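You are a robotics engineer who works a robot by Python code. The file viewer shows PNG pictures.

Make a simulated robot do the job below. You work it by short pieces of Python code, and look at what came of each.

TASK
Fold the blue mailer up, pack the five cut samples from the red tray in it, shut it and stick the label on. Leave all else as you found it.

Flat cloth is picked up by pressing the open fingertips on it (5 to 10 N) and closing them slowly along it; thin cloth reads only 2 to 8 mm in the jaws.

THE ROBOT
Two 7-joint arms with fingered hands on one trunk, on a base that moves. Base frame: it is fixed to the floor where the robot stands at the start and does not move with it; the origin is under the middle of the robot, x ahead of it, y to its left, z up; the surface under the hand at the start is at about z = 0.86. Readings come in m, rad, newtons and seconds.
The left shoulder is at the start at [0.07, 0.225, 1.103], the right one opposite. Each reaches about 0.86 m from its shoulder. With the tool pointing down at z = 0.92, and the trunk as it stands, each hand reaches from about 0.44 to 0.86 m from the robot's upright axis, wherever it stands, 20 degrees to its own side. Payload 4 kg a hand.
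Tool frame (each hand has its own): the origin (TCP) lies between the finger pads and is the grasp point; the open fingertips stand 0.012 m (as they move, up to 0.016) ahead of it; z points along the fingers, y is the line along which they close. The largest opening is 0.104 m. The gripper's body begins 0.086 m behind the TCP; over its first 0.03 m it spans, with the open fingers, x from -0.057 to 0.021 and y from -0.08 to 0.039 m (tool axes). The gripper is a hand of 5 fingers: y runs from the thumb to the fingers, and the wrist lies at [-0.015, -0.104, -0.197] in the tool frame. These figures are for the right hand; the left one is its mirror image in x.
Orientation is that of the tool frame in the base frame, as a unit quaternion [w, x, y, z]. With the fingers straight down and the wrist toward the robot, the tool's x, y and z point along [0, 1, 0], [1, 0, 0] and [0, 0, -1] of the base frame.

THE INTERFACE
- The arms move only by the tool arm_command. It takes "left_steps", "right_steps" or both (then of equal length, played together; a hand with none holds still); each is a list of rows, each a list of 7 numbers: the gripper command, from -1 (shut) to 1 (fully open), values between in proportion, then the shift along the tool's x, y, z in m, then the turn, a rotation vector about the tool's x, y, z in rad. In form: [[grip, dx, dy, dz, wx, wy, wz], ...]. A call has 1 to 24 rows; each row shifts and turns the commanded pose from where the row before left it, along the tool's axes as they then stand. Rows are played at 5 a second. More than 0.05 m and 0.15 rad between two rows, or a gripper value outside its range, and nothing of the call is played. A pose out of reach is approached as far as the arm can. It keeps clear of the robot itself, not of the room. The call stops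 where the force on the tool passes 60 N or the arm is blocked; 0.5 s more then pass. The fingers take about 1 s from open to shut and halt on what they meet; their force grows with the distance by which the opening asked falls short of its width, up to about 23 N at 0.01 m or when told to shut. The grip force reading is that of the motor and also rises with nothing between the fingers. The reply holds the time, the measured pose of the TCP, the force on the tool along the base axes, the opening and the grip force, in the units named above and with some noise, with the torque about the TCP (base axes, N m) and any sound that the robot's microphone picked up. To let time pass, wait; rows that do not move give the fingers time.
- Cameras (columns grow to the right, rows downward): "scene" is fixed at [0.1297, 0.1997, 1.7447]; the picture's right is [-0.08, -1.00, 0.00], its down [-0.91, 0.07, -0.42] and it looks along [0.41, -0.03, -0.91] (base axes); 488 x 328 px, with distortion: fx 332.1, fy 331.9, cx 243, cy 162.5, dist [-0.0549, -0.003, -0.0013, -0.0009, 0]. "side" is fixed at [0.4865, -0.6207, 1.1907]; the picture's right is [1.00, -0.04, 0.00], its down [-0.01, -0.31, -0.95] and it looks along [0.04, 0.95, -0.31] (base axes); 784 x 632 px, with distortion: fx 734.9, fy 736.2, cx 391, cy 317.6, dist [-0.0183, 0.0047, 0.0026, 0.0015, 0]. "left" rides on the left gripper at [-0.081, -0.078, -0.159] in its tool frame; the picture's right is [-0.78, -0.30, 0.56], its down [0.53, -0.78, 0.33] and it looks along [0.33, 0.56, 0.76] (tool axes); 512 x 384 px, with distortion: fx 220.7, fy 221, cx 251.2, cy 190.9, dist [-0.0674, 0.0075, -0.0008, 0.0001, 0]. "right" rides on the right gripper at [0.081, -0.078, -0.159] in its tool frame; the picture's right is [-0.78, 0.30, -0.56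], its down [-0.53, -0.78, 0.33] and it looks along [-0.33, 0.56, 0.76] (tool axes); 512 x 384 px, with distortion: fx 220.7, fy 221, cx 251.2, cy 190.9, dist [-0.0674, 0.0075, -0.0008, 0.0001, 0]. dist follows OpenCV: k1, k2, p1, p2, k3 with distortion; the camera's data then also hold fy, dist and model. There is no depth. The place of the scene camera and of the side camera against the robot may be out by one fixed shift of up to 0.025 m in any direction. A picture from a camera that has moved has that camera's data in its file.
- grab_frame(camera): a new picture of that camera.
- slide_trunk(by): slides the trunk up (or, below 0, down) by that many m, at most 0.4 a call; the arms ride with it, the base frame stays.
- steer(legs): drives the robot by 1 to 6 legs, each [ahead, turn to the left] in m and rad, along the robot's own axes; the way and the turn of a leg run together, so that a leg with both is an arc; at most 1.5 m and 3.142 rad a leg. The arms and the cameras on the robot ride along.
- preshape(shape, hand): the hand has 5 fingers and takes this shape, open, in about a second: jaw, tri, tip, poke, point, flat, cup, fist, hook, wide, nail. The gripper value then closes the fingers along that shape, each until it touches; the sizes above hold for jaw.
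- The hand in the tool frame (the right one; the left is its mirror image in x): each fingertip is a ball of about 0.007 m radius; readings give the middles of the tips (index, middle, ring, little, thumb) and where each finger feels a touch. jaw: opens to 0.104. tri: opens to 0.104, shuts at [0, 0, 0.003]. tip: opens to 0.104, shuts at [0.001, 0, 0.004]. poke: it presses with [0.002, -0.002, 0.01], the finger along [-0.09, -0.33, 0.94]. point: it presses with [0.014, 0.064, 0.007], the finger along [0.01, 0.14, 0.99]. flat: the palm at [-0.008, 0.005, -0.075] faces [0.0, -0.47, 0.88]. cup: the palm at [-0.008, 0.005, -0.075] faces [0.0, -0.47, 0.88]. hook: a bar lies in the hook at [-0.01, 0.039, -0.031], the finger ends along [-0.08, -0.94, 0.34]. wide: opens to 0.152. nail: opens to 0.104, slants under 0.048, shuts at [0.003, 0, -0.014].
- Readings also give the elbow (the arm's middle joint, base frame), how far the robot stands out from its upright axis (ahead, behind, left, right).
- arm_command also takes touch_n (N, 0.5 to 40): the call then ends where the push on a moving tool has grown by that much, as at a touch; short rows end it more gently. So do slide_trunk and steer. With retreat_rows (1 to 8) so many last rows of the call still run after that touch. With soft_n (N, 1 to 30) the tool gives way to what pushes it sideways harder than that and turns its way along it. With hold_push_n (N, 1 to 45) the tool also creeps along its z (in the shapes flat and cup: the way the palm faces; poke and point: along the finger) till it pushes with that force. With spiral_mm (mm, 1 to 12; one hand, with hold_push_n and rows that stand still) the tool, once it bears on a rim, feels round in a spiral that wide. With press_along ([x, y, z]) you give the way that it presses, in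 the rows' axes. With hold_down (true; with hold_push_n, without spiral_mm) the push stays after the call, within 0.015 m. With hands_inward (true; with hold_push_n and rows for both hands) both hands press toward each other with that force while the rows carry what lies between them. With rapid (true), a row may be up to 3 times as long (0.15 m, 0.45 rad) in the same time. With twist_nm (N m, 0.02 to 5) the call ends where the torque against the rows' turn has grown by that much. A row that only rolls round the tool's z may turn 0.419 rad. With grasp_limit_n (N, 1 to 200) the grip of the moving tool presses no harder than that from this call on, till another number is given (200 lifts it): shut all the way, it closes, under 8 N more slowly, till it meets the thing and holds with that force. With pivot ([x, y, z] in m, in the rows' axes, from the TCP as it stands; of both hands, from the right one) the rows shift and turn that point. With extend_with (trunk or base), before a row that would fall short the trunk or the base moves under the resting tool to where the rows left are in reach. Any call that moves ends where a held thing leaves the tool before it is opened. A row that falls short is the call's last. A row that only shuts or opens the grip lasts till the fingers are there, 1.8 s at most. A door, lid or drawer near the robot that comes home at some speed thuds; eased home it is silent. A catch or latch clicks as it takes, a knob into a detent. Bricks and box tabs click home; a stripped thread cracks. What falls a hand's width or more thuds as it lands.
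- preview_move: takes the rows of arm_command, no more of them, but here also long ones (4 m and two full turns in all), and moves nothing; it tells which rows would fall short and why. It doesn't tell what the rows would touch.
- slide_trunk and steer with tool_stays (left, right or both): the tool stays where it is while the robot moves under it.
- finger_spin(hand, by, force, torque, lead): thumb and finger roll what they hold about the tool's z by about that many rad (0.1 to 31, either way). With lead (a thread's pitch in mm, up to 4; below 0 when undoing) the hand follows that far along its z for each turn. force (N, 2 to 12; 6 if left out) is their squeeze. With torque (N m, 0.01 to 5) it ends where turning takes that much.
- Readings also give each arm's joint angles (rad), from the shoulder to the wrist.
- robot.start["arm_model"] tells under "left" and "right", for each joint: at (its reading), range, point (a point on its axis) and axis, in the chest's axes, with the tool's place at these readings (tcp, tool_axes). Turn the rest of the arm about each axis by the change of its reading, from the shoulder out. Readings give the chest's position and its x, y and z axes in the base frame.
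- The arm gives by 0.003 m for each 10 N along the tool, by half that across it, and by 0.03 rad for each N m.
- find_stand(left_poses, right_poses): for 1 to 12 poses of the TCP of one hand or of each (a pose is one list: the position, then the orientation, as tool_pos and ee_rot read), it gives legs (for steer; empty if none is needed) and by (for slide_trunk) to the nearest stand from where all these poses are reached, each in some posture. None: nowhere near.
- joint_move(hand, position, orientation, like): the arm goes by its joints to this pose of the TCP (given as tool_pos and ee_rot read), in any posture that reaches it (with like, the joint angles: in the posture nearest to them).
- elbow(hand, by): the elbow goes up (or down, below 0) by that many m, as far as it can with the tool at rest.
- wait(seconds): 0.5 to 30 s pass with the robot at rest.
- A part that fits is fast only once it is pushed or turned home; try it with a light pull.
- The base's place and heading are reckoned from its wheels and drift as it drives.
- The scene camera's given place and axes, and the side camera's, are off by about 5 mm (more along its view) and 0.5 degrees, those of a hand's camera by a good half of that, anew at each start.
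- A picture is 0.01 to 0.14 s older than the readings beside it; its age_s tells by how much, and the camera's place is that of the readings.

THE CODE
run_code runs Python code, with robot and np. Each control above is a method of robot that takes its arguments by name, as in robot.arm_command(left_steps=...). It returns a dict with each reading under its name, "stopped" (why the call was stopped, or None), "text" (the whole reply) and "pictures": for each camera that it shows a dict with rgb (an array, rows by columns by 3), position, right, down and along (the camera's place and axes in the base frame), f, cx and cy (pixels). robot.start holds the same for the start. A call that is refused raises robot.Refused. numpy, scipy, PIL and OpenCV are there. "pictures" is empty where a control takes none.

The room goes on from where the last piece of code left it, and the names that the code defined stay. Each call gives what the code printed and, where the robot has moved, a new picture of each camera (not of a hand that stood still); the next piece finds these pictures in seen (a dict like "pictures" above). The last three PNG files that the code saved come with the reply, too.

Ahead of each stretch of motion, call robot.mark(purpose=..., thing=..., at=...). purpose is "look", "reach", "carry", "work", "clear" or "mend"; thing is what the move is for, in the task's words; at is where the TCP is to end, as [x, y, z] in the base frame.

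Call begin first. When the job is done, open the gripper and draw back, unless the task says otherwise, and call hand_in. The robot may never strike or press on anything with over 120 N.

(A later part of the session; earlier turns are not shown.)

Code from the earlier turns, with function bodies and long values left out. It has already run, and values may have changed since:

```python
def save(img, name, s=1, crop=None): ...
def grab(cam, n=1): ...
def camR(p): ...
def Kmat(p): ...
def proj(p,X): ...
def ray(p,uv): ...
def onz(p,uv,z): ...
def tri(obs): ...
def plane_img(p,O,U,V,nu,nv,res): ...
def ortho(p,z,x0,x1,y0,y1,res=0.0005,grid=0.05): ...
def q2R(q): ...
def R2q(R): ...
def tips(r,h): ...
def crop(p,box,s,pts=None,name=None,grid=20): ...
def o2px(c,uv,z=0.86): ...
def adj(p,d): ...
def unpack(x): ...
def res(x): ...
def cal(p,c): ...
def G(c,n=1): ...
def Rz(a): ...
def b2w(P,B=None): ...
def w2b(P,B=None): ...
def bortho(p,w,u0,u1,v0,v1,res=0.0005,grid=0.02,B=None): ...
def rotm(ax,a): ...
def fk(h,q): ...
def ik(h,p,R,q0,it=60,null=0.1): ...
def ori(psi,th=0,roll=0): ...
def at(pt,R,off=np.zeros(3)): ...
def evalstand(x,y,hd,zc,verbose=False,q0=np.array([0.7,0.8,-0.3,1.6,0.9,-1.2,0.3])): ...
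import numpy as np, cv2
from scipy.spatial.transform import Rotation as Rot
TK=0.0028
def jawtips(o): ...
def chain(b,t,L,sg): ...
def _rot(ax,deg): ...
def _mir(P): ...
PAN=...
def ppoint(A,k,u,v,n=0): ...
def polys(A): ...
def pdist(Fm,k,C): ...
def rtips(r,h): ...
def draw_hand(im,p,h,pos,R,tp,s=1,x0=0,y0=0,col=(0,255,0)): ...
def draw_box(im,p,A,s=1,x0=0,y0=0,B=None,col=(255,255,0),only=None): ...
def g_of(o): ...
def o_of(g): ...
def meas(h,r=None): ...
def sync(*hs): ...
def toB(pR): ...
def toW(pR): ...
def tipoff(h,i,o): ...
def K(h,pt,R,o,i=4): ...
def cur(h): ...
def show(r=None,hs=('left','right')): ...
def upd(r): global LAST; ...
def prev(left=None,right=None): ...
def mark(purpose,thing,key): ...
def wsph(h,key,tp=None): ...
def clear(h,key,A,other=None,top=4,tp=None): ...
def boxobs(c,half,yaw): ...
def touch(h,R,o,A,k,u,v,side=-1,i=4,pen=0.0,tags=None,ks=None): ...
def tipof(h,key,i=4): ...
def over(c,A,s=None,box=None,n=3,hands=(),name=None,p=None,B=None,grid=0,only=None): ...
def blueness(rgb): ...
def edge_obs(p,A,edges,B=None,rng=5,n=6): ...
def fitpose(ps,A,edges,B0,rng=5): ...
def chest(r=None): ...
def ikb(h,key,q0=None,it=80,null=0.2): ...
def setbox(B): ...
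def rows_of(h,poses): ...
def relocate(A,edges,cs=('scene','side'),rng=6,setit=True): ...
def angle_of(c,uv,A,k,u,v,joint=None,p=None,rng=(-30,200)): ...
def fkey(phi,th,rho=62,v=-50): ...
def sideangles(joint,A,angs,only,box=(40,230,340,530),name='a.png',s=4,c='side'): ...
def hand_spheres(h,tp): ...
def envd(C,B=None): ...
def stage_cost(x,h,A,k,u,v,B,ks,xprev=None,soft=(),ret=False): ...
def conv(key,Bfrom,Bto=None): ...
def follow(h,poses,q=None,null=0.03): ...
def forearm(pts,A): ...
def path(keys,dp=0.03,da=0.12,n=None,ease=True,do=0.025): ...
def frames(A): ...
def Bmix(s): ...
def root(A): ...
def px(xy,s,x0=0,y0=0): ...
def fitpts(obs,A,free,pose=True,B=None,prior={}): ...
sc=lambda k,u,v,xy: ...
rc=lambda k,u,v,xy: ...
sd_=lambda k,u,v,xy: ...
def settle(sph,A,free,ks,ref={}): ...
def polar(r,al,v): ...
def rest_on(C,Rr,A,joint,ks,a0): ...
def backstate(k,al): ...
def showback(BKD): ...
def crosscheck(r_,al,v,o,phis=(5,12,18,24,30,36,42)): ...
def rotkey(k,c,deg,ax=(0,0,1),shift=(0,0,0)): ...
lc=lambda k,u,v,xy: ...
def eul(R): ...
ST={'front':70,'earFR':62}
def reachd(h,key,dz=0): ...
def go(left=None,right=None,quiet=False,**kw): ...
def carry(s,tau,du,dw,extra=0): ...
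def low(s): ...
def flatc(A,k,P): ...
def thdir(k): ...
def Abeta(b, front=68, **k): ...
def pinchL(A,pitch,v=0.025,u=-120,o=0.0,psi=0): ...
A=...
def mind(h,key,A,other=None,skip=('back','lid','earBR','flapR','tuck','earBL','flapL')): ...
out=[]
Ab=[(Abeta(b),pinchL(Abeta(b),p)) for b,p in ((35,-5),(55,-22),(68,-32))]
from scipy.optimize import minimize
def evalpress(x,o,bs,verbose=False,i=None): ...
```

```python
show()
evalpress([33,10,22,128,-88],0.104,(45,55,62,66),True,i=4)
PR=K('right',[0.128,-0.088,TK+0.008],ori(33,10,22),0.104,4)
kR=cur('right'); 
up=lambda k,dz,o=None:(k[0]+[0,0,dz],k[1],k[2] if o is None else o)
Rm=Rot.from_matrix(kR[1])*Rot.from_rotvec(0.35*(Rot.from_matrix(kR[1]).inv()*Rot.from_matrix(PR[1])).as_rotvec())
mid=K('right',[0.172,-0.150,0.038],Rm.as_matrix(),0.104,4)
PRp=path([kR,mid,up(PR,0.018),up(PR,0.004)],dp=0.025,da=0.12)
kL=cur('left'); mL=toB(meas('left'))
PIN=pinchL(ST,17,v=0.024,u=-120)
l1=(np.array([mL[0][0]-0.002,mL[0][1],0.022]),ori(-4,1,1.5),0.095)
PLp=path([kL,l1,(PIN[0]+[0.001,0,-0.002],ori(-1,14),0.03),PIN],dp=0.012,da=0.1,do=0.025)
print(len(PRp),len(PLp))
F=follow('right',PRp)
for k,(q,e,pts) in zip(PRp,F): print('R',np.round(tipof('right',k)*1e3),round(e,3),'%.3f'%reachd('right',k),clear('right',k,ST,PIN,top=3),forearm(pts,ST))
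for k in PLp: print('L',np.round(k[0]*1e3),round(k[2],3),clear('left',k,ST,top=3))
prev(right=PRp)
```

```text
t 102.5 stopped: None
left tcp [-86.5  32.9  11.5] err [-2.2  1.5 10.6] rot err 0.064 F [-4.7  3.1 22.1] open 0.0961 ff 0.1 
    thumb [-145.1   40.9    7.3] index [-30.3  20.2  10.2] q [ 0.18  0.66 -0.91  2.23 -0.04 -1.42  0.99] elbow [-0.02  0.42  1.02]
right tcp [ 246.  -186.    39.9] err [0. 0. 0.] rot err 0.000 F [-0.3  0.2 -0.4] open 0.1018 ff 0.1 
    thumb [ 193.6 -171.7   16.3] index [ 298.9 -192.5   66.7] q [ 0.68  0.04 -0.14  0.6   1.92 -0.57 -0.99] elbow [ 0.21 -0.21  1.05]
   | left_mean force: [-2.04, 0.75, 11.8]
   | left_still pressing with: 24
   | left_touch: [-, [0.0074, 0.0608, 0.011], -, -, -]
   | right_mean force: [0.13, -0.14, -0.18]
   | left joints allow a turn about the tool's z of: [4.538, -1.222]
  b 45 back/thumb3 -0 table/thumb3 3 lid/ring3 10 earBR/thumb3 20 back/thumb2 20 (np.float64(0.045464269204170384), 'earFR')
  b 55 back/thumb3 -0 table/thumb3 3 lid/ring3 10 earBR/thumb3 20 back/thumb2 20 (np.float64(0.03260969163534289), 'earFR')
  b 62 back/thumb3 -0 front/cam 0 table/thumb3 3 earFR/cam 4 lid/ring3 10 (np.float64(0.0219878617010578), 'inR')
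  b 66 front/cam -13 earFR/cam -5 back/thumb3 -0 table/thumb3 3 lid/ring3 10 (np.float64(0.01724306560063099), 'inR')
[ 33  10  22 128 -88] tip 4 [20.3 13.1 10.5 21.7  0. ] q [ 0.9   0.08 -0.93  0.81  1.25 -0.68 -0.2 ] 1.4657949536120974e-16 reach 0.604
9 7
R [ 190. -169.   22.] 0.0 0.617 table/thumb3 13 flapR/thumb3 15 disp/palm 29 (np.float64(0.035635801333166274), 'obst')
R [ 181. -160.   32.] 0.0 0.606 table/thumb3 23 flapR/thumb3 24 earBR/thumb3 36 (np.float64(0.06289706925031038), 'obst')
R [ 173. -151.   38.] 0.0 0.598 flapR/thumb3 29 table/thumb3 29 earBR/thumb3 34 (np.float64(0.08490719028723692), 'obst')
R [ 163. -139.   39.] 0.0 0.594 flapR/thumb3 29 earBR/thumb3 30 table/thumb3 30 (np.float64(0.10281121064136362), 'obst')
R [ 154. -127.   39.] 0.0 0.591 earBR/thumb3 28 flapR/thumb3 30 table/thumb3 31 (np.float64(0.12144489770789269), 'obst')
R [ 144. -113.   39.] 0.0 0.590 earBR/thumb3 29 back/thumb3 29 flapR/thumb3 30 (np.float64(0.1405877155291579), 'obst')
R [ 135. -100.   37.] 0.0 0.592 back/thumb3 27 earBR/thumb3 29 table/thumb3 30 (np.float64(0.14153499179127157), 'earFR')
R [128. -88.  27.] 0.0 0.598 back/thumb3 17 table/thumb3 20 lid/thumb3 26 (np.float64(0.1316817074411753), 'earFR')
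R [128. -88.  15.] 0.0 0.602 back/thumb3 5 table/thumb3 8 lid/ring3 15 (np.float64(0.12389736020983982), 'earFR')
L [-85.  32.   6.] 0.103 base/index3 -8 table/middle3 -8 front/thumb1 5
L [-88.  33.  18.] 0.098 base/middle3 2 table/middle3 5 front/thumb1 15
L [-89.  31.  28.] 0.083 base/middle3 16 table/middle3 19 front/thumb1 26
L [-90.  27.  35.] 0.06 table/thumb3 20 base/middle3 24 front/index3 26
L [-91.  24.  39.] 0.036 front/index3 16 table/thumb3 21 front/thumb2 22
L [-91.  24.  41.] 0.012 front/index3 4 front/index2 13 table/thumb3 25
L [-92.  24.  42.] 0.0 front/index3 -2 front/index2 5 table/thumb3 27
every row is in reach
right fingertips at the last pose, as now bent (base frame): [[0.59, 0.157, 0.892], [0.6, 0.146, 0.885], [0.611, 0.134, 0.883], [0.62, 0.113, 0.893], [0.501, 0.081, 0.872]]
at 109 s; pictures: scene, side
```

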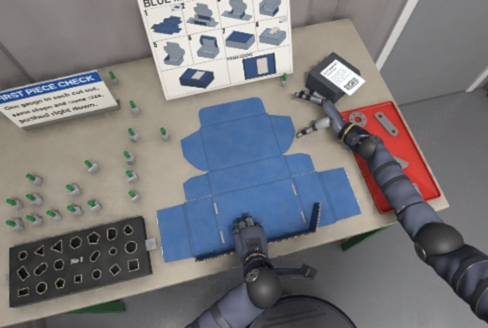

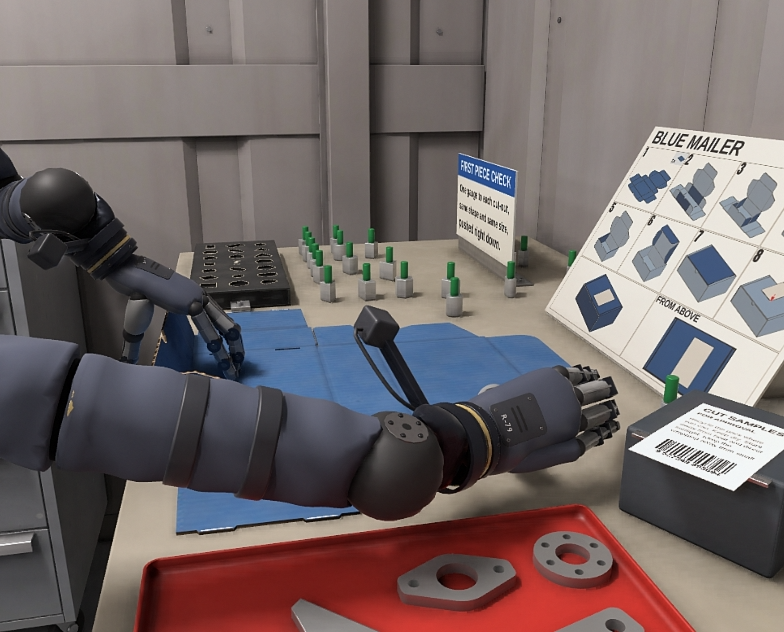

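```python
PR=K('right',[0.130,-0.088,TK+0.008],ori(33,8.5,23),0.104,4)
evalpress([33,8.5,23,130,-88],0.104,(55,60),True,i=4)
PRp=path([kR,mid,up(PR,0.018),up(PR,0.003)],dp=0.025,da=0.12)
PLp=path([kL,l1,(PIN[0]+[0.001,0,-0.002],ori(-1,14),0.03),PIN],n=len(PRp),dp=0.012,da=0.1,do=0.025)
mark('mend','blue mailer: press its back wall flat after it slid off the thumb',PR)
r=go(left=PLp,right=PRp)
e=PRp[-1]
r=go(right=[e]*5,hold_push_n=16,hold_down=True,press_along=[float(x) for x in e[1].T@[0,0,-1]]); show(hs=('left',))
ps={c:G(c,3) for c in ['scene','side','right']}
over('scene',ST,4,(130,70,400,290),name='a.png',p=ps['scene'],hands=('right',))
over('side',ST,name='b.png',p=ps['side'],hands=('right',))
```

```text
b 55 back/thumb3 -0 table/thumb3 3 lid/ring3 7 back/thumb2 20 earBR/thumb3 20 (np.float64(0.03735143349446115), 'earFR')
  b 60 back/thumb3 0 table/thumb3 3 lid/ring3 7 front/cam 14 earFR/cam 14 (np.float64(0.028854282773234187), 'inR')
[ 33.    8.5  23.  130.  -88. ] tip 4 [17.5  9.9  7.1 18.1  0. ] q [ 0.92  0.06 -0.92  0.74  1.3  -0.71 -0.25] 3.958577328930484e-16 reach 0.612
t 111.0 stopped: None
left tcp [-97.   26.5  40.1] err [-5.3  2.5 -1.7] rot err 0.008 F [ 0.7 -0.6  0.3] open 0.0188 ff 0.1 
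    thumb [-116.2   26.2   30.7] index [-82.2  20.4  39.5] q [ 0.02  0.65 -0.96  2.33 -0.5  -1.39  1.19] elbow [-0.06  0.41  1.01]
right tcp [182.9 -62.1  21.2] err [ 2.  -2.2 -2.4] rot err 0.004 F [-0.7  0.1 -0.4] open 0.1018 ff 0.0 
    thumb [131.2 -89.3  11.5] index [231.  -27.6  29. ] q [ 0.9   0.06 -0.88  0.77  1.25 -0.73 -0.22] elbow [ 0.25 -0.2   1.09]
   | left_touch: [[-0.0058, 0.0065, 0.0049], -, -, -, -]
   | left joints allow a turn about the tool's z of: [5.585, -1.396]
   | right joints allow a turn about the tool's z of: [1.396, -0.349]
t 112.5 stopped: None
right tcp [184.8 -60.6  17.4] err [ 0.9 -0.3  7.1] rot err 0.019 F [ 1.9 -0.6 14.7] open 0.1039 ff 0.1 
    thumb [131.2 -88.7   9.8] index [232.9 -26.1  24.2] q [ 0.92  0.04 -0.87  0.7   1.26 -0.73 -0.26] elbow [ 0.25 -0.19  1.1 ]
   | left_mean force: [0.49, 0.16, 0.03]
   | left_touch: [[-0.0046, 0.002, 0.0035], [0.0099, 0.0013, 0.0049], [0.028, 0.0016, 0.0016], -, [0.0005, -0.0025, 0.0013]]
   | right_mean force: [2.44, -0.16, 11.29]
   | right_still pressing with: 16
   | right_touch: [-, -, -, -, [-0.0033, -0.0685, 0.0063]]
   | right joints allow a turn about the tool's z of: [1.396, -0.175]
t 112.5 stopped: None
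left tcp [-97.7  27.9  40.1] err [-6.   3.9 -1.7] rot err 0.009 F [ 0.8 -0.4 -0.9] open 0.0022 ff 22.9 
    thumb [-102.9   27.6   36.6] index [-90.9  22.7  40. ] q [ 0.02  0.65 -0.97  2.32 -0.5  -1.38  1.19] elbow [-0.06  0.42  1.01]
   | left_mean force: [0.49, 0.16, 0.03]
   | left_touch: [[-0.0046, 0.002, 0.0035], [0.0099, 0.0013, 0.0049], [0.028, 0.0016, 0.0016], -, [0.0005, -0.0025, 0.0013]]
   | right_mean force: [2.44, -0.16, 11.29]
   | right_still pressing with: 16
   | right_touch: [-, -, -, -, [-0.0033, -0.0685, 0.0063]]
   | right joints allow a turn about the tool's z of: [1.396, -0.175]
at 112 s; pictures: scene, right, left, side, a.png, b.png
```

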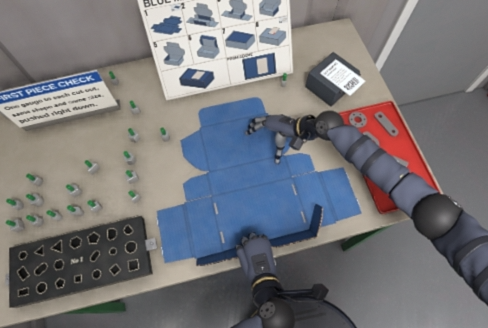

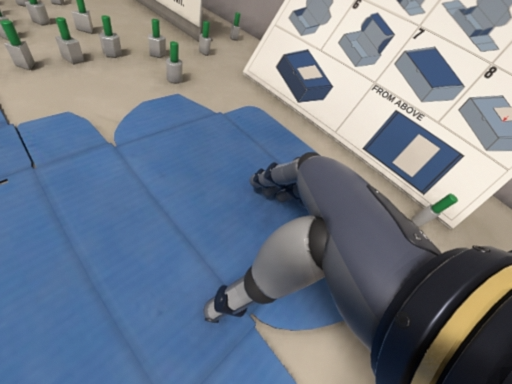

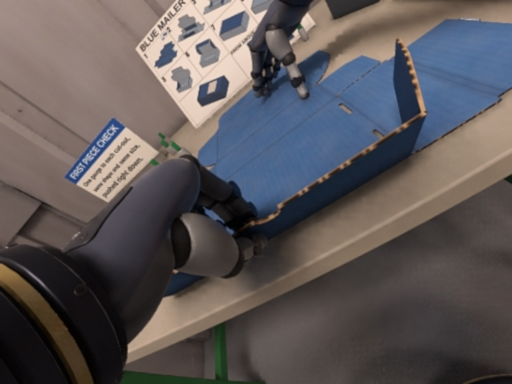

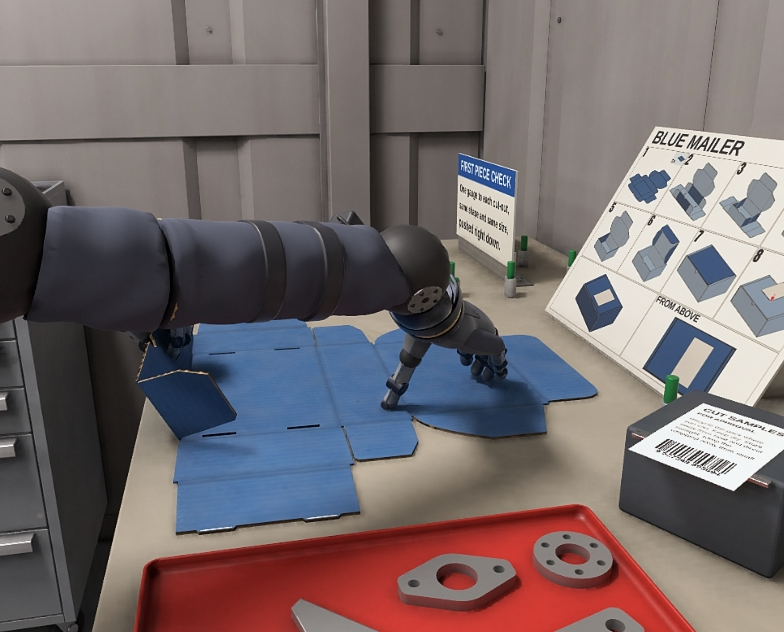

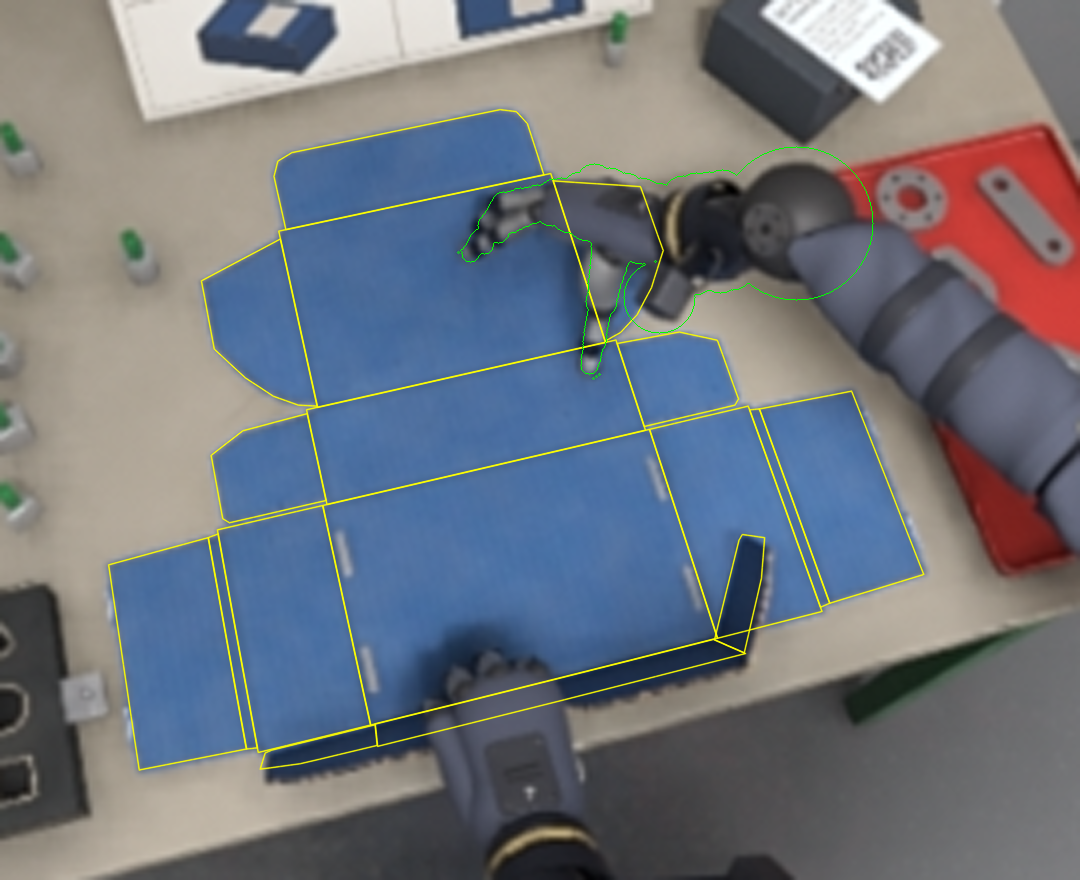

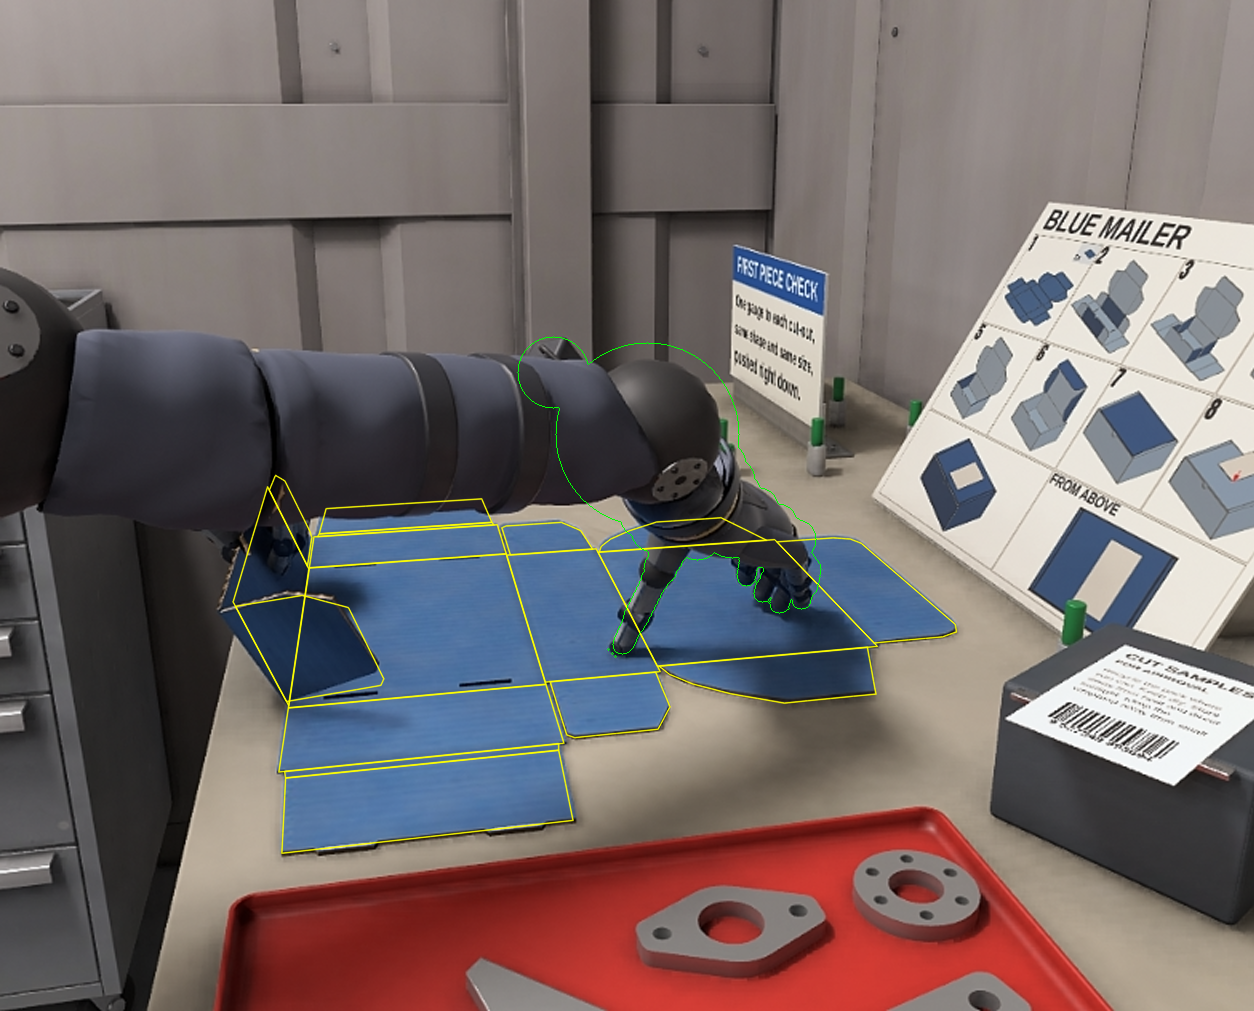

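```python
sync('left'); kL=cur('left')
def liftkey(b): 
    return pinchL(Abeta(b,front=min(65,62+b/5)),17-46*b/58,v=0.028,u=-121)
keys=[kL]+[liftkey(b) for b in (10,20,30,40,50,58)]
P=path(keys,dp=0.022,da=0.1); print(len(P))
F=follow('left',P)
for k,(q,e,pts) in zip(P,F): print(np.round(k[0]*1e3),np.round(q,2),round(e,3))
prev(left=P)
print(clear('left',P[-1],Abeta(58,65),cur('right'),top=6))
```

```text
10
[-95.  28.  50.] [ 0.05  0.64 -0.93  2.35 -0.41 -1.44  1.14] 0.0
[-88.  28.  69.] [ 0.13  0.6  -0.87  2.38 -0.22 -1.55  1.05] 0.0
[-79.  28.  87.] [ 0.21  0.56 -0.8   2.38 -0.05 -1.67  0.98] 0.0
[-68.  28. 103.] [ 0.31  0.52 -0.73  2.35  0.11 -1.78  0.93] 0.0
[-55.  28. 119.] [ 0.41  0.49 -0.69  2.29  0.27 -1.88  0.91] 0.0
[-41.  28. 133.] [ 0.53  0.47 -0.67  2.21  0.42 -1.94  0.91] 0.0
[-25.  28. 146.] [ 0.65  0.48 -0.69  2.1   0.58 -1.97  0.94] 0.0
[ -8.  28. 157.] [ 0.78  0.5  -0.74  1.97  0.74 -1.96  0.96] 0.0
[ 10.  28. 165.] [ 0.9   0.5  -0.8   1.83  0.88 -1.94  0.96] 0.0
[ 19.  28. 169.] [ 0.98  0.52 -0.87  1.75  0.97 -1.91  0.96] 0.0
every row is in reach
left fingertips at the last pose, as now bent (base frame): [[0.38, 0.174, 1.024], [0.377, 0.189, 1.022], [0.376, 0.207, 1.026], [0.379, 0.222, 1.037], [0.369, 0.178, 1.03]]
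front/thumb3 -2 front/index2 3 base/middle3 30 earFL/little3 39 earFL/little2 39 base/middle2 47
at 112 s; pictures: scene, side
```

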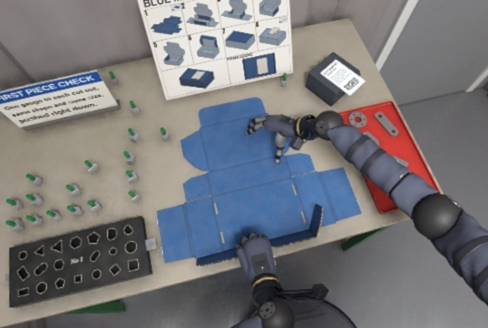

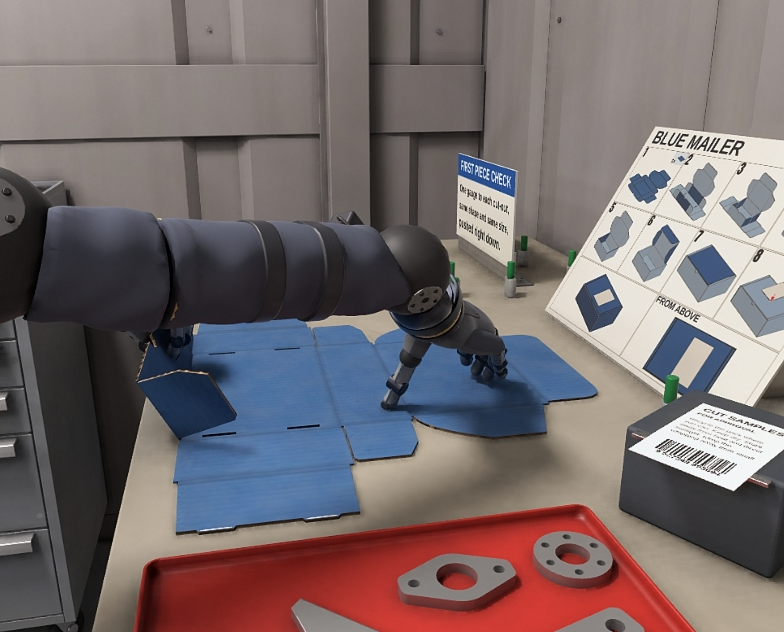

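```python
mark('work','blue mailer: break the back crease by swinging the base up',P[-1])
r=go(left=P); show(hs=('right',))
ps={c:G(c,3) for c in ['scene','side','right','left']}
A13=Abeta(58,65)
over('scene',A13,4,(130,70,400,290),name='a.png',p=ps['scene'])
over('side',A13,name='b.png',p=ps['side'])
```

```text
t 115.1 stopped: None
left tcp [ 17.2  29.4 168.7] err [-2.2  1.4 -0.2] rot err 0.008 F [-1.8 -0.4 -1.3] open 0.0021 ff 22.9 
    thumb [ 11.1  29.2 170. ] index [ 21.7  23.6 164.2] q [ 0.89  0.44 -0.73  1.76  0.86 -2.    0.88] elbow [0.17 0.38 1.11]
   | left_touch: [[-0.0062, 0.0011, 0.0023], [0.0106, 0.001, 0.003], [0.0281, 0.001, -0.0001], [0.0416, 0.0019, -0.0122], [-0.0001, -0.0029, 0.002]]
   | right_still pressing with: 16
   | right_touch: [-, -, -, -, [-0.0053, -0.0672, 0.0065]]
   | left joints allow a turn about the tool's z of: [2.269, -1.92]
t 115.1 stopped: None
right tcp [183.2 -61.8  17.9] err [-0.7 -1.5  7.6] rot err 0.023 F [-0.4 -0.3 15.4] open 0.1021 ff 0.0 
    thumb [131.1 -90.2   8.8] index [231.4 -27.3  24.5] q [ 0.92  0.04 -0.88  0.72  1.25 -0.74 -0.24] elbow [ 0.25 -0.19  1.1 ]
   | left_touch: [[-0.0062, 0.0011, 0.0023], [0.0106, 0.001, 0.003], [0.0281, 0.001, -0.0001], [0.0416, 0.0019, -0.0122], [-0.0001, -0.0029, 0.002]]
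   | right_still pressing with: 16
   | right_touch: [-, -, -, -, [-0.0053, -0.0672, 0.0065]]
   | left joints allow a turn about the tool's z of: [2.269, -1.92]
at 115 s; pictures: scene, left, side, a.png, b.png
```

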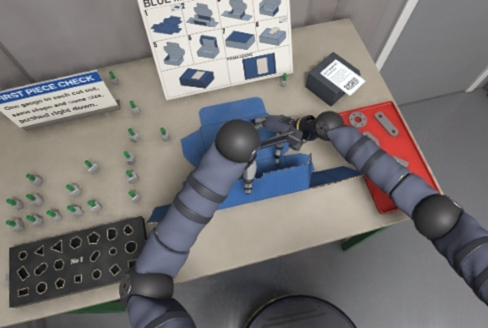

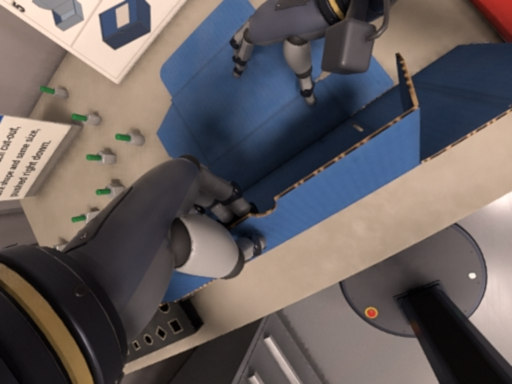

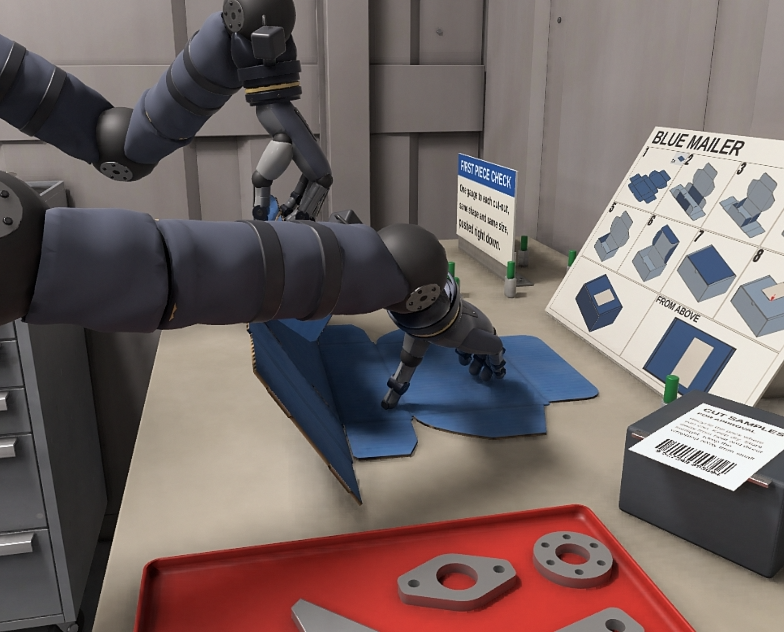

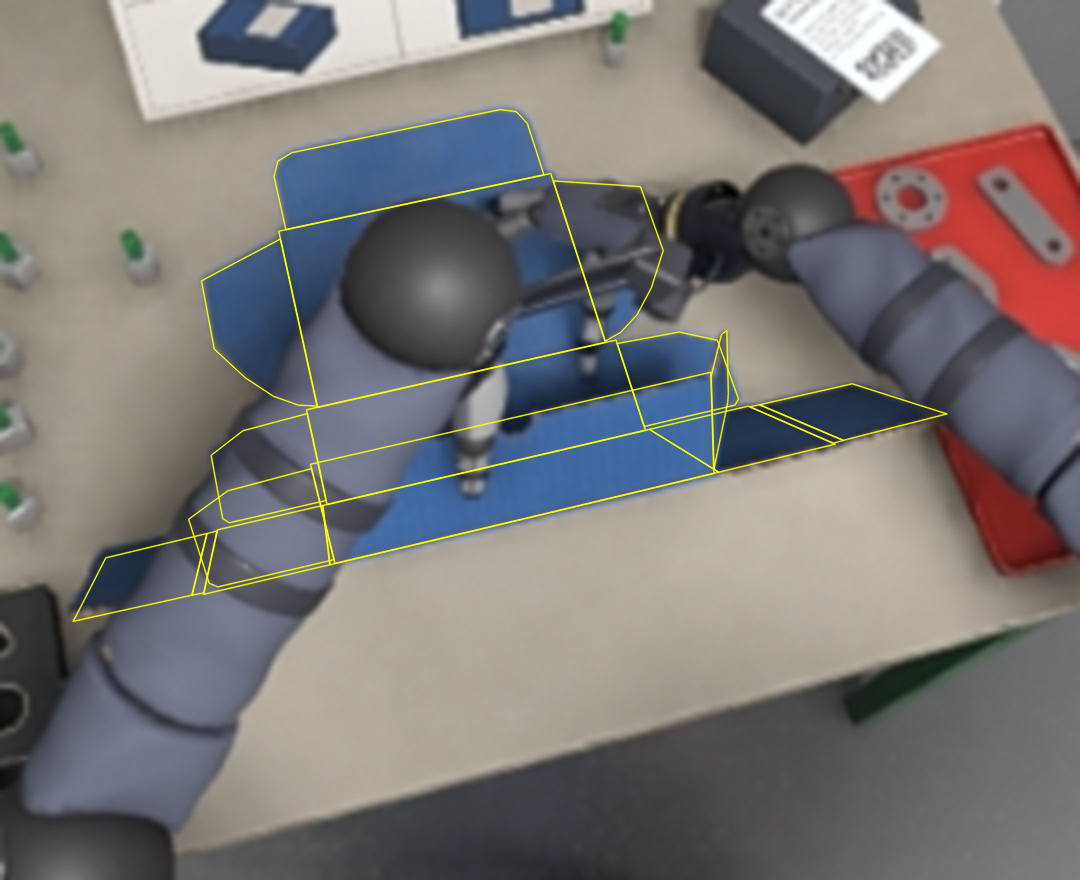

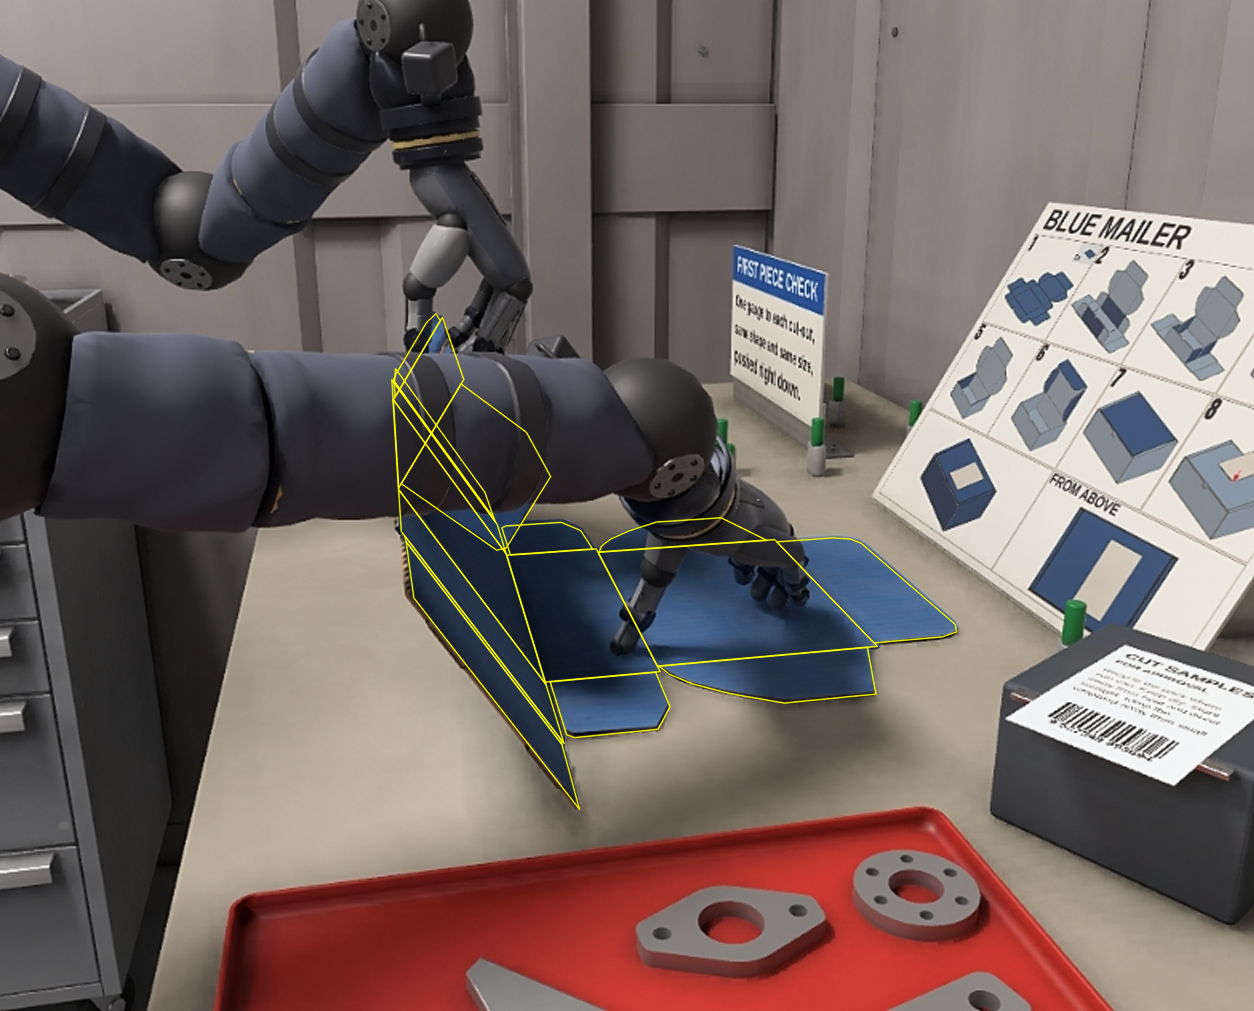

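```python
kL=cur('left'); kR=cur('right')
def lowkey(b): 
    return pinchL(Abeta(b,front=65+4*(1-b/58)),13-42*b/58,v=0.028,u=-121)
PL1=path([kL,lowkey(48),lowkey(38),lowkey(30)],dp=0.025,da=0.12)
PL2=path([lowkey(30),lowkey(20),lowkey(10),up(lowkey(0),0.0005)],dp=0.022,da=0.1)
for R,pt in [(ori(25,41,53),(0.205,-0.192,0.030)),(ori(20,38,53),(0.205,-0.192,0.030)),(ori(15,36,55),(0.215,-0.19,0.028)),(ori(20,38,53),(0.215,-0.19,0.024))]:
    k=K('right',pt,R,0.104,4); q,e,pts=follow('right',[k])[0]
    print(eul(R),pt,'%.3f'%reachd('right',k),np.round(tipof('right',k,0)*1e3),np.round(thdir(k),2),clear('right',k,{**ST,'back':23},top=5),forearm(pts,ST))
print(len(PL1),len(PL2))
```

```text
[25. 41. 53.] (0.205, -0.192, 0.03) 0.631 [ 311. -206.   81.] [ 0.04  0.79 -0.61] disp/palm 1 label/palm 17 table/thumb3 21 flapR/thumb3 24 tray/flange 28 (np.float64(0.03524692869571903), 'obst')
[20. 38. 53.] (0.205, -0.192, 0.03) 0.623 [ 311. -211.   78.] [ 0.06  0.78 -0.62] disp/palm 4 label/palm 17 table/thumb3 21 flapR/thumb3 24 tray/flange 31 (np.float64(0.04034463180443507), 'obst')
[15. 36. 55.] (0.215, -0.19, 0.028) 0.626 [ 321. -216.   72.] [ 0.09  0.79 -0.6 ] disp/palm -1 label/palm 14 table/thumb3 19 flapR/thumb3 27 tray/palm 27 (np.float64(0.037519210207326105), 'obst')
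[20. 38. 53.] (0.215, -0.19, 0.024) 0.634 [ 321. -209.   72.] [ 0.06  0.78 -0.62] disp/palm -4 label/palm 15 table/thumb3 15 tray/flange 25 flapR/thumb3 30 (np.float64(0.0343447576573536), 'obst')
5 6
at 115 s; pictures: none, as the robot has not moved
```

```python
WAIT=K('right',(0.180,-0.176,0.028),ori(22,39,53),0.104,4)
for a in (0,10,20,30): print(a,clear('right',WAIT,{**ST,'back':a},top=5))
def slerp(Ra,Rb,s): return Ra@Rot.from_rotvec(s*Rot.from_matrix(Ra.T@Rb).as_rotvec()).as_matrix()
t0=tipof('right',kR); print(t0)
m1=K('right',[0.132,-0.091,0.022],slerp(kR[1],WAIT[1],0.05),0.104,4)
m2=K('right',[0.155,-0.135,0.048],slerp(kR[1],WAIT[1],0.55),0.104,4)
PRx=path([kR,m1,m2,WAIT],dp=0.028,da=0.125); print(len(PRx))
PLx=[PL1[-1]]*5+PL2
bs=[30]*5+[27,21,15,9,3,0]
for i in range(len(PLx)):
    k=PRx[min(i,len(PRx)-1)]; b=bs[i]; A={**Abeta(b,67),'back':max(b,28)}
    print(i,np.round(tipof('right',k)*1e3),clear('right',k,A,PLx[i],top=3))
prev(left=PL1)
```

```text
0 table/thumb3 19 flapR/thumb3 26 tray/flange 29 disp/palm 32 earBR/thumb3 35
10 flapR/thumb3 15 table/thumb3 19 tray/flange 29 earBR/thumb3 31 disp/palm 32
20 flapR/thumb3 15 table/thumb3 19 flapR/thumb2 25 tray/flange 29 earBR/thumb3 31
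30 table/thumb3 19 flapR/thumb3 27 flapR/thumb2 29 tray/flange 29 disp/palm 32
[ 0.1329 -0.0884  0.0005]
9
0 [132. -89.  13.] back/thumb3 3 table/thumb3 6 lid/ring3 11
1 [133. -97.  32.] back/thumb3 22 table/thumb3 25 earBR/thumb3 25
2 [ 139. -108.   41.] back/thumb3 31 earBR/thumb3 31 lid/thumb3 33
3 [ 146. -121.   47.] earBR/thumb3 36 back/thumb3 37 flapR/thumb3 38
4 [ 154. -133.   48.] earBR/thumb3 37 flapR/thumb3 39 table/thumb3 40
5 [ 161. -145.   46.] earBR/thumb3 35 flapR/thumb3 36 table/thumb3 37
6 [ 168. -157.   41.] flapR/thumb3 22 earBR/thumb3 28 table/thumb3 33
7 [ 176. -170.   33.] flapR/thumb3 11 table/thumb3 25 earBR/thumb3 28
8 [ 180. -176.   28.] flapR/thumb3 15 table/thumb3 19 flapR/thumb2 25
9 [ 180. -176.   28.] table/thumb3 19 flapR/thumb3 21 flapR/thumb2 26
10 [ 180. -176.   28.] table/thumb3 19 flapR/thumb3 25 flapR/thumb2 27
every row is in reach
left fingertips at the last pose, as now bent (base frame): [[0.312, 0.162, 0.979], [0.309, 0.179, 0.977], [0.307, 0.196, 0.981], [0.306, 0.21, 0.993], [0.299, 0.166, 0.981]]
at 115 s; pictures: scene, side
```

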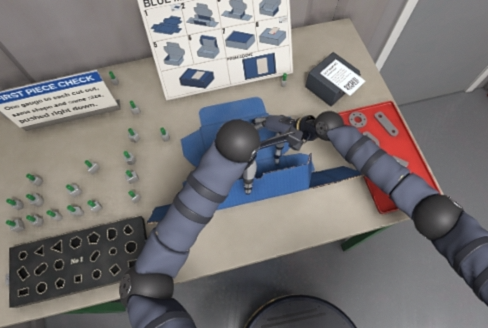

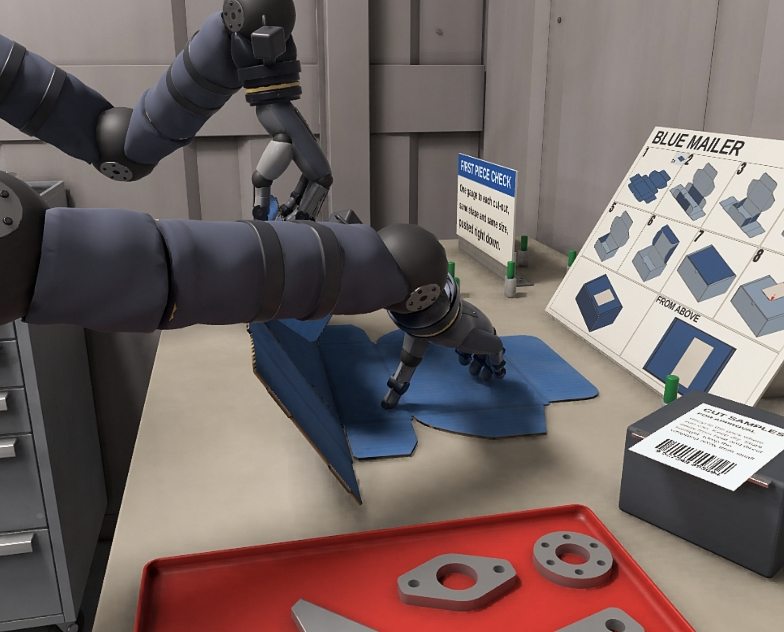

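```python
mark('work','blue mailer: ease the base back down',PL1[-1])
r=go(left=PL1,quiet=True)
mark('reach','blue mailer: lid flap, while the base is laid flat',WAIT)
r=go(left=[PL1[-1]]*6+PL2,right=PRx)
sync('right')
ps={c:G(c,3) for c in ['scene','side','right','left']}
A14={**ST,'back':23}
over('scene',A14,4,(130,70,400,290),name='a.png',p=ps['scene'])
over('side',A14,name='b.png',p=ps['side'])
over('right',A14,name='c.png',p=ps['right'])
```

```text
t 119.7 stopped: None
left tcp [-92.9  24.8  42.8] err [-0.2 -3.2 -0.2] rot err 0.004 F [-0.2 -0.2  0.7] open 0.0013 ff 22.7 
    thumb [-97.9  23.6  39.6] index [-85.7  19.1  41.6] q [ 0.47  0.76 -1.37  2.33 -0.26 -1.57  1.47] elbow [0.04 0.45 1.07]
right tcp [ 231.8 -189.5   49. ] err [-1.1 -1.6 -2.3] rot err 0.006 F [0.4 0.6 0.6] open 0.0979 ff 0.1 
    thumb [ 178.7 -176.6   25.4] index [ 285.4 -194.5   74.6] q [ 0.6   0.11 -0.26  0.82  1.83 -0.52 -0.74] elbow [ 0.19 -0.23  1.03]
   | left_touch: [[-0.0063, 0.0035, 0.0031], [0.0124, 0.0002, 0.0034], [0.0278, -0.0014, -0.0002], -, [0.0, -0.001, 0.0028]]
   | left joints allow a turn about the tool's z of: [5.585, -1.222]
   | right joints allow a turn about the tool's z of: [0.0, -0.349]
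at 120 s; pictures: scene, right, left, side, a.png, b.png, c.png
```

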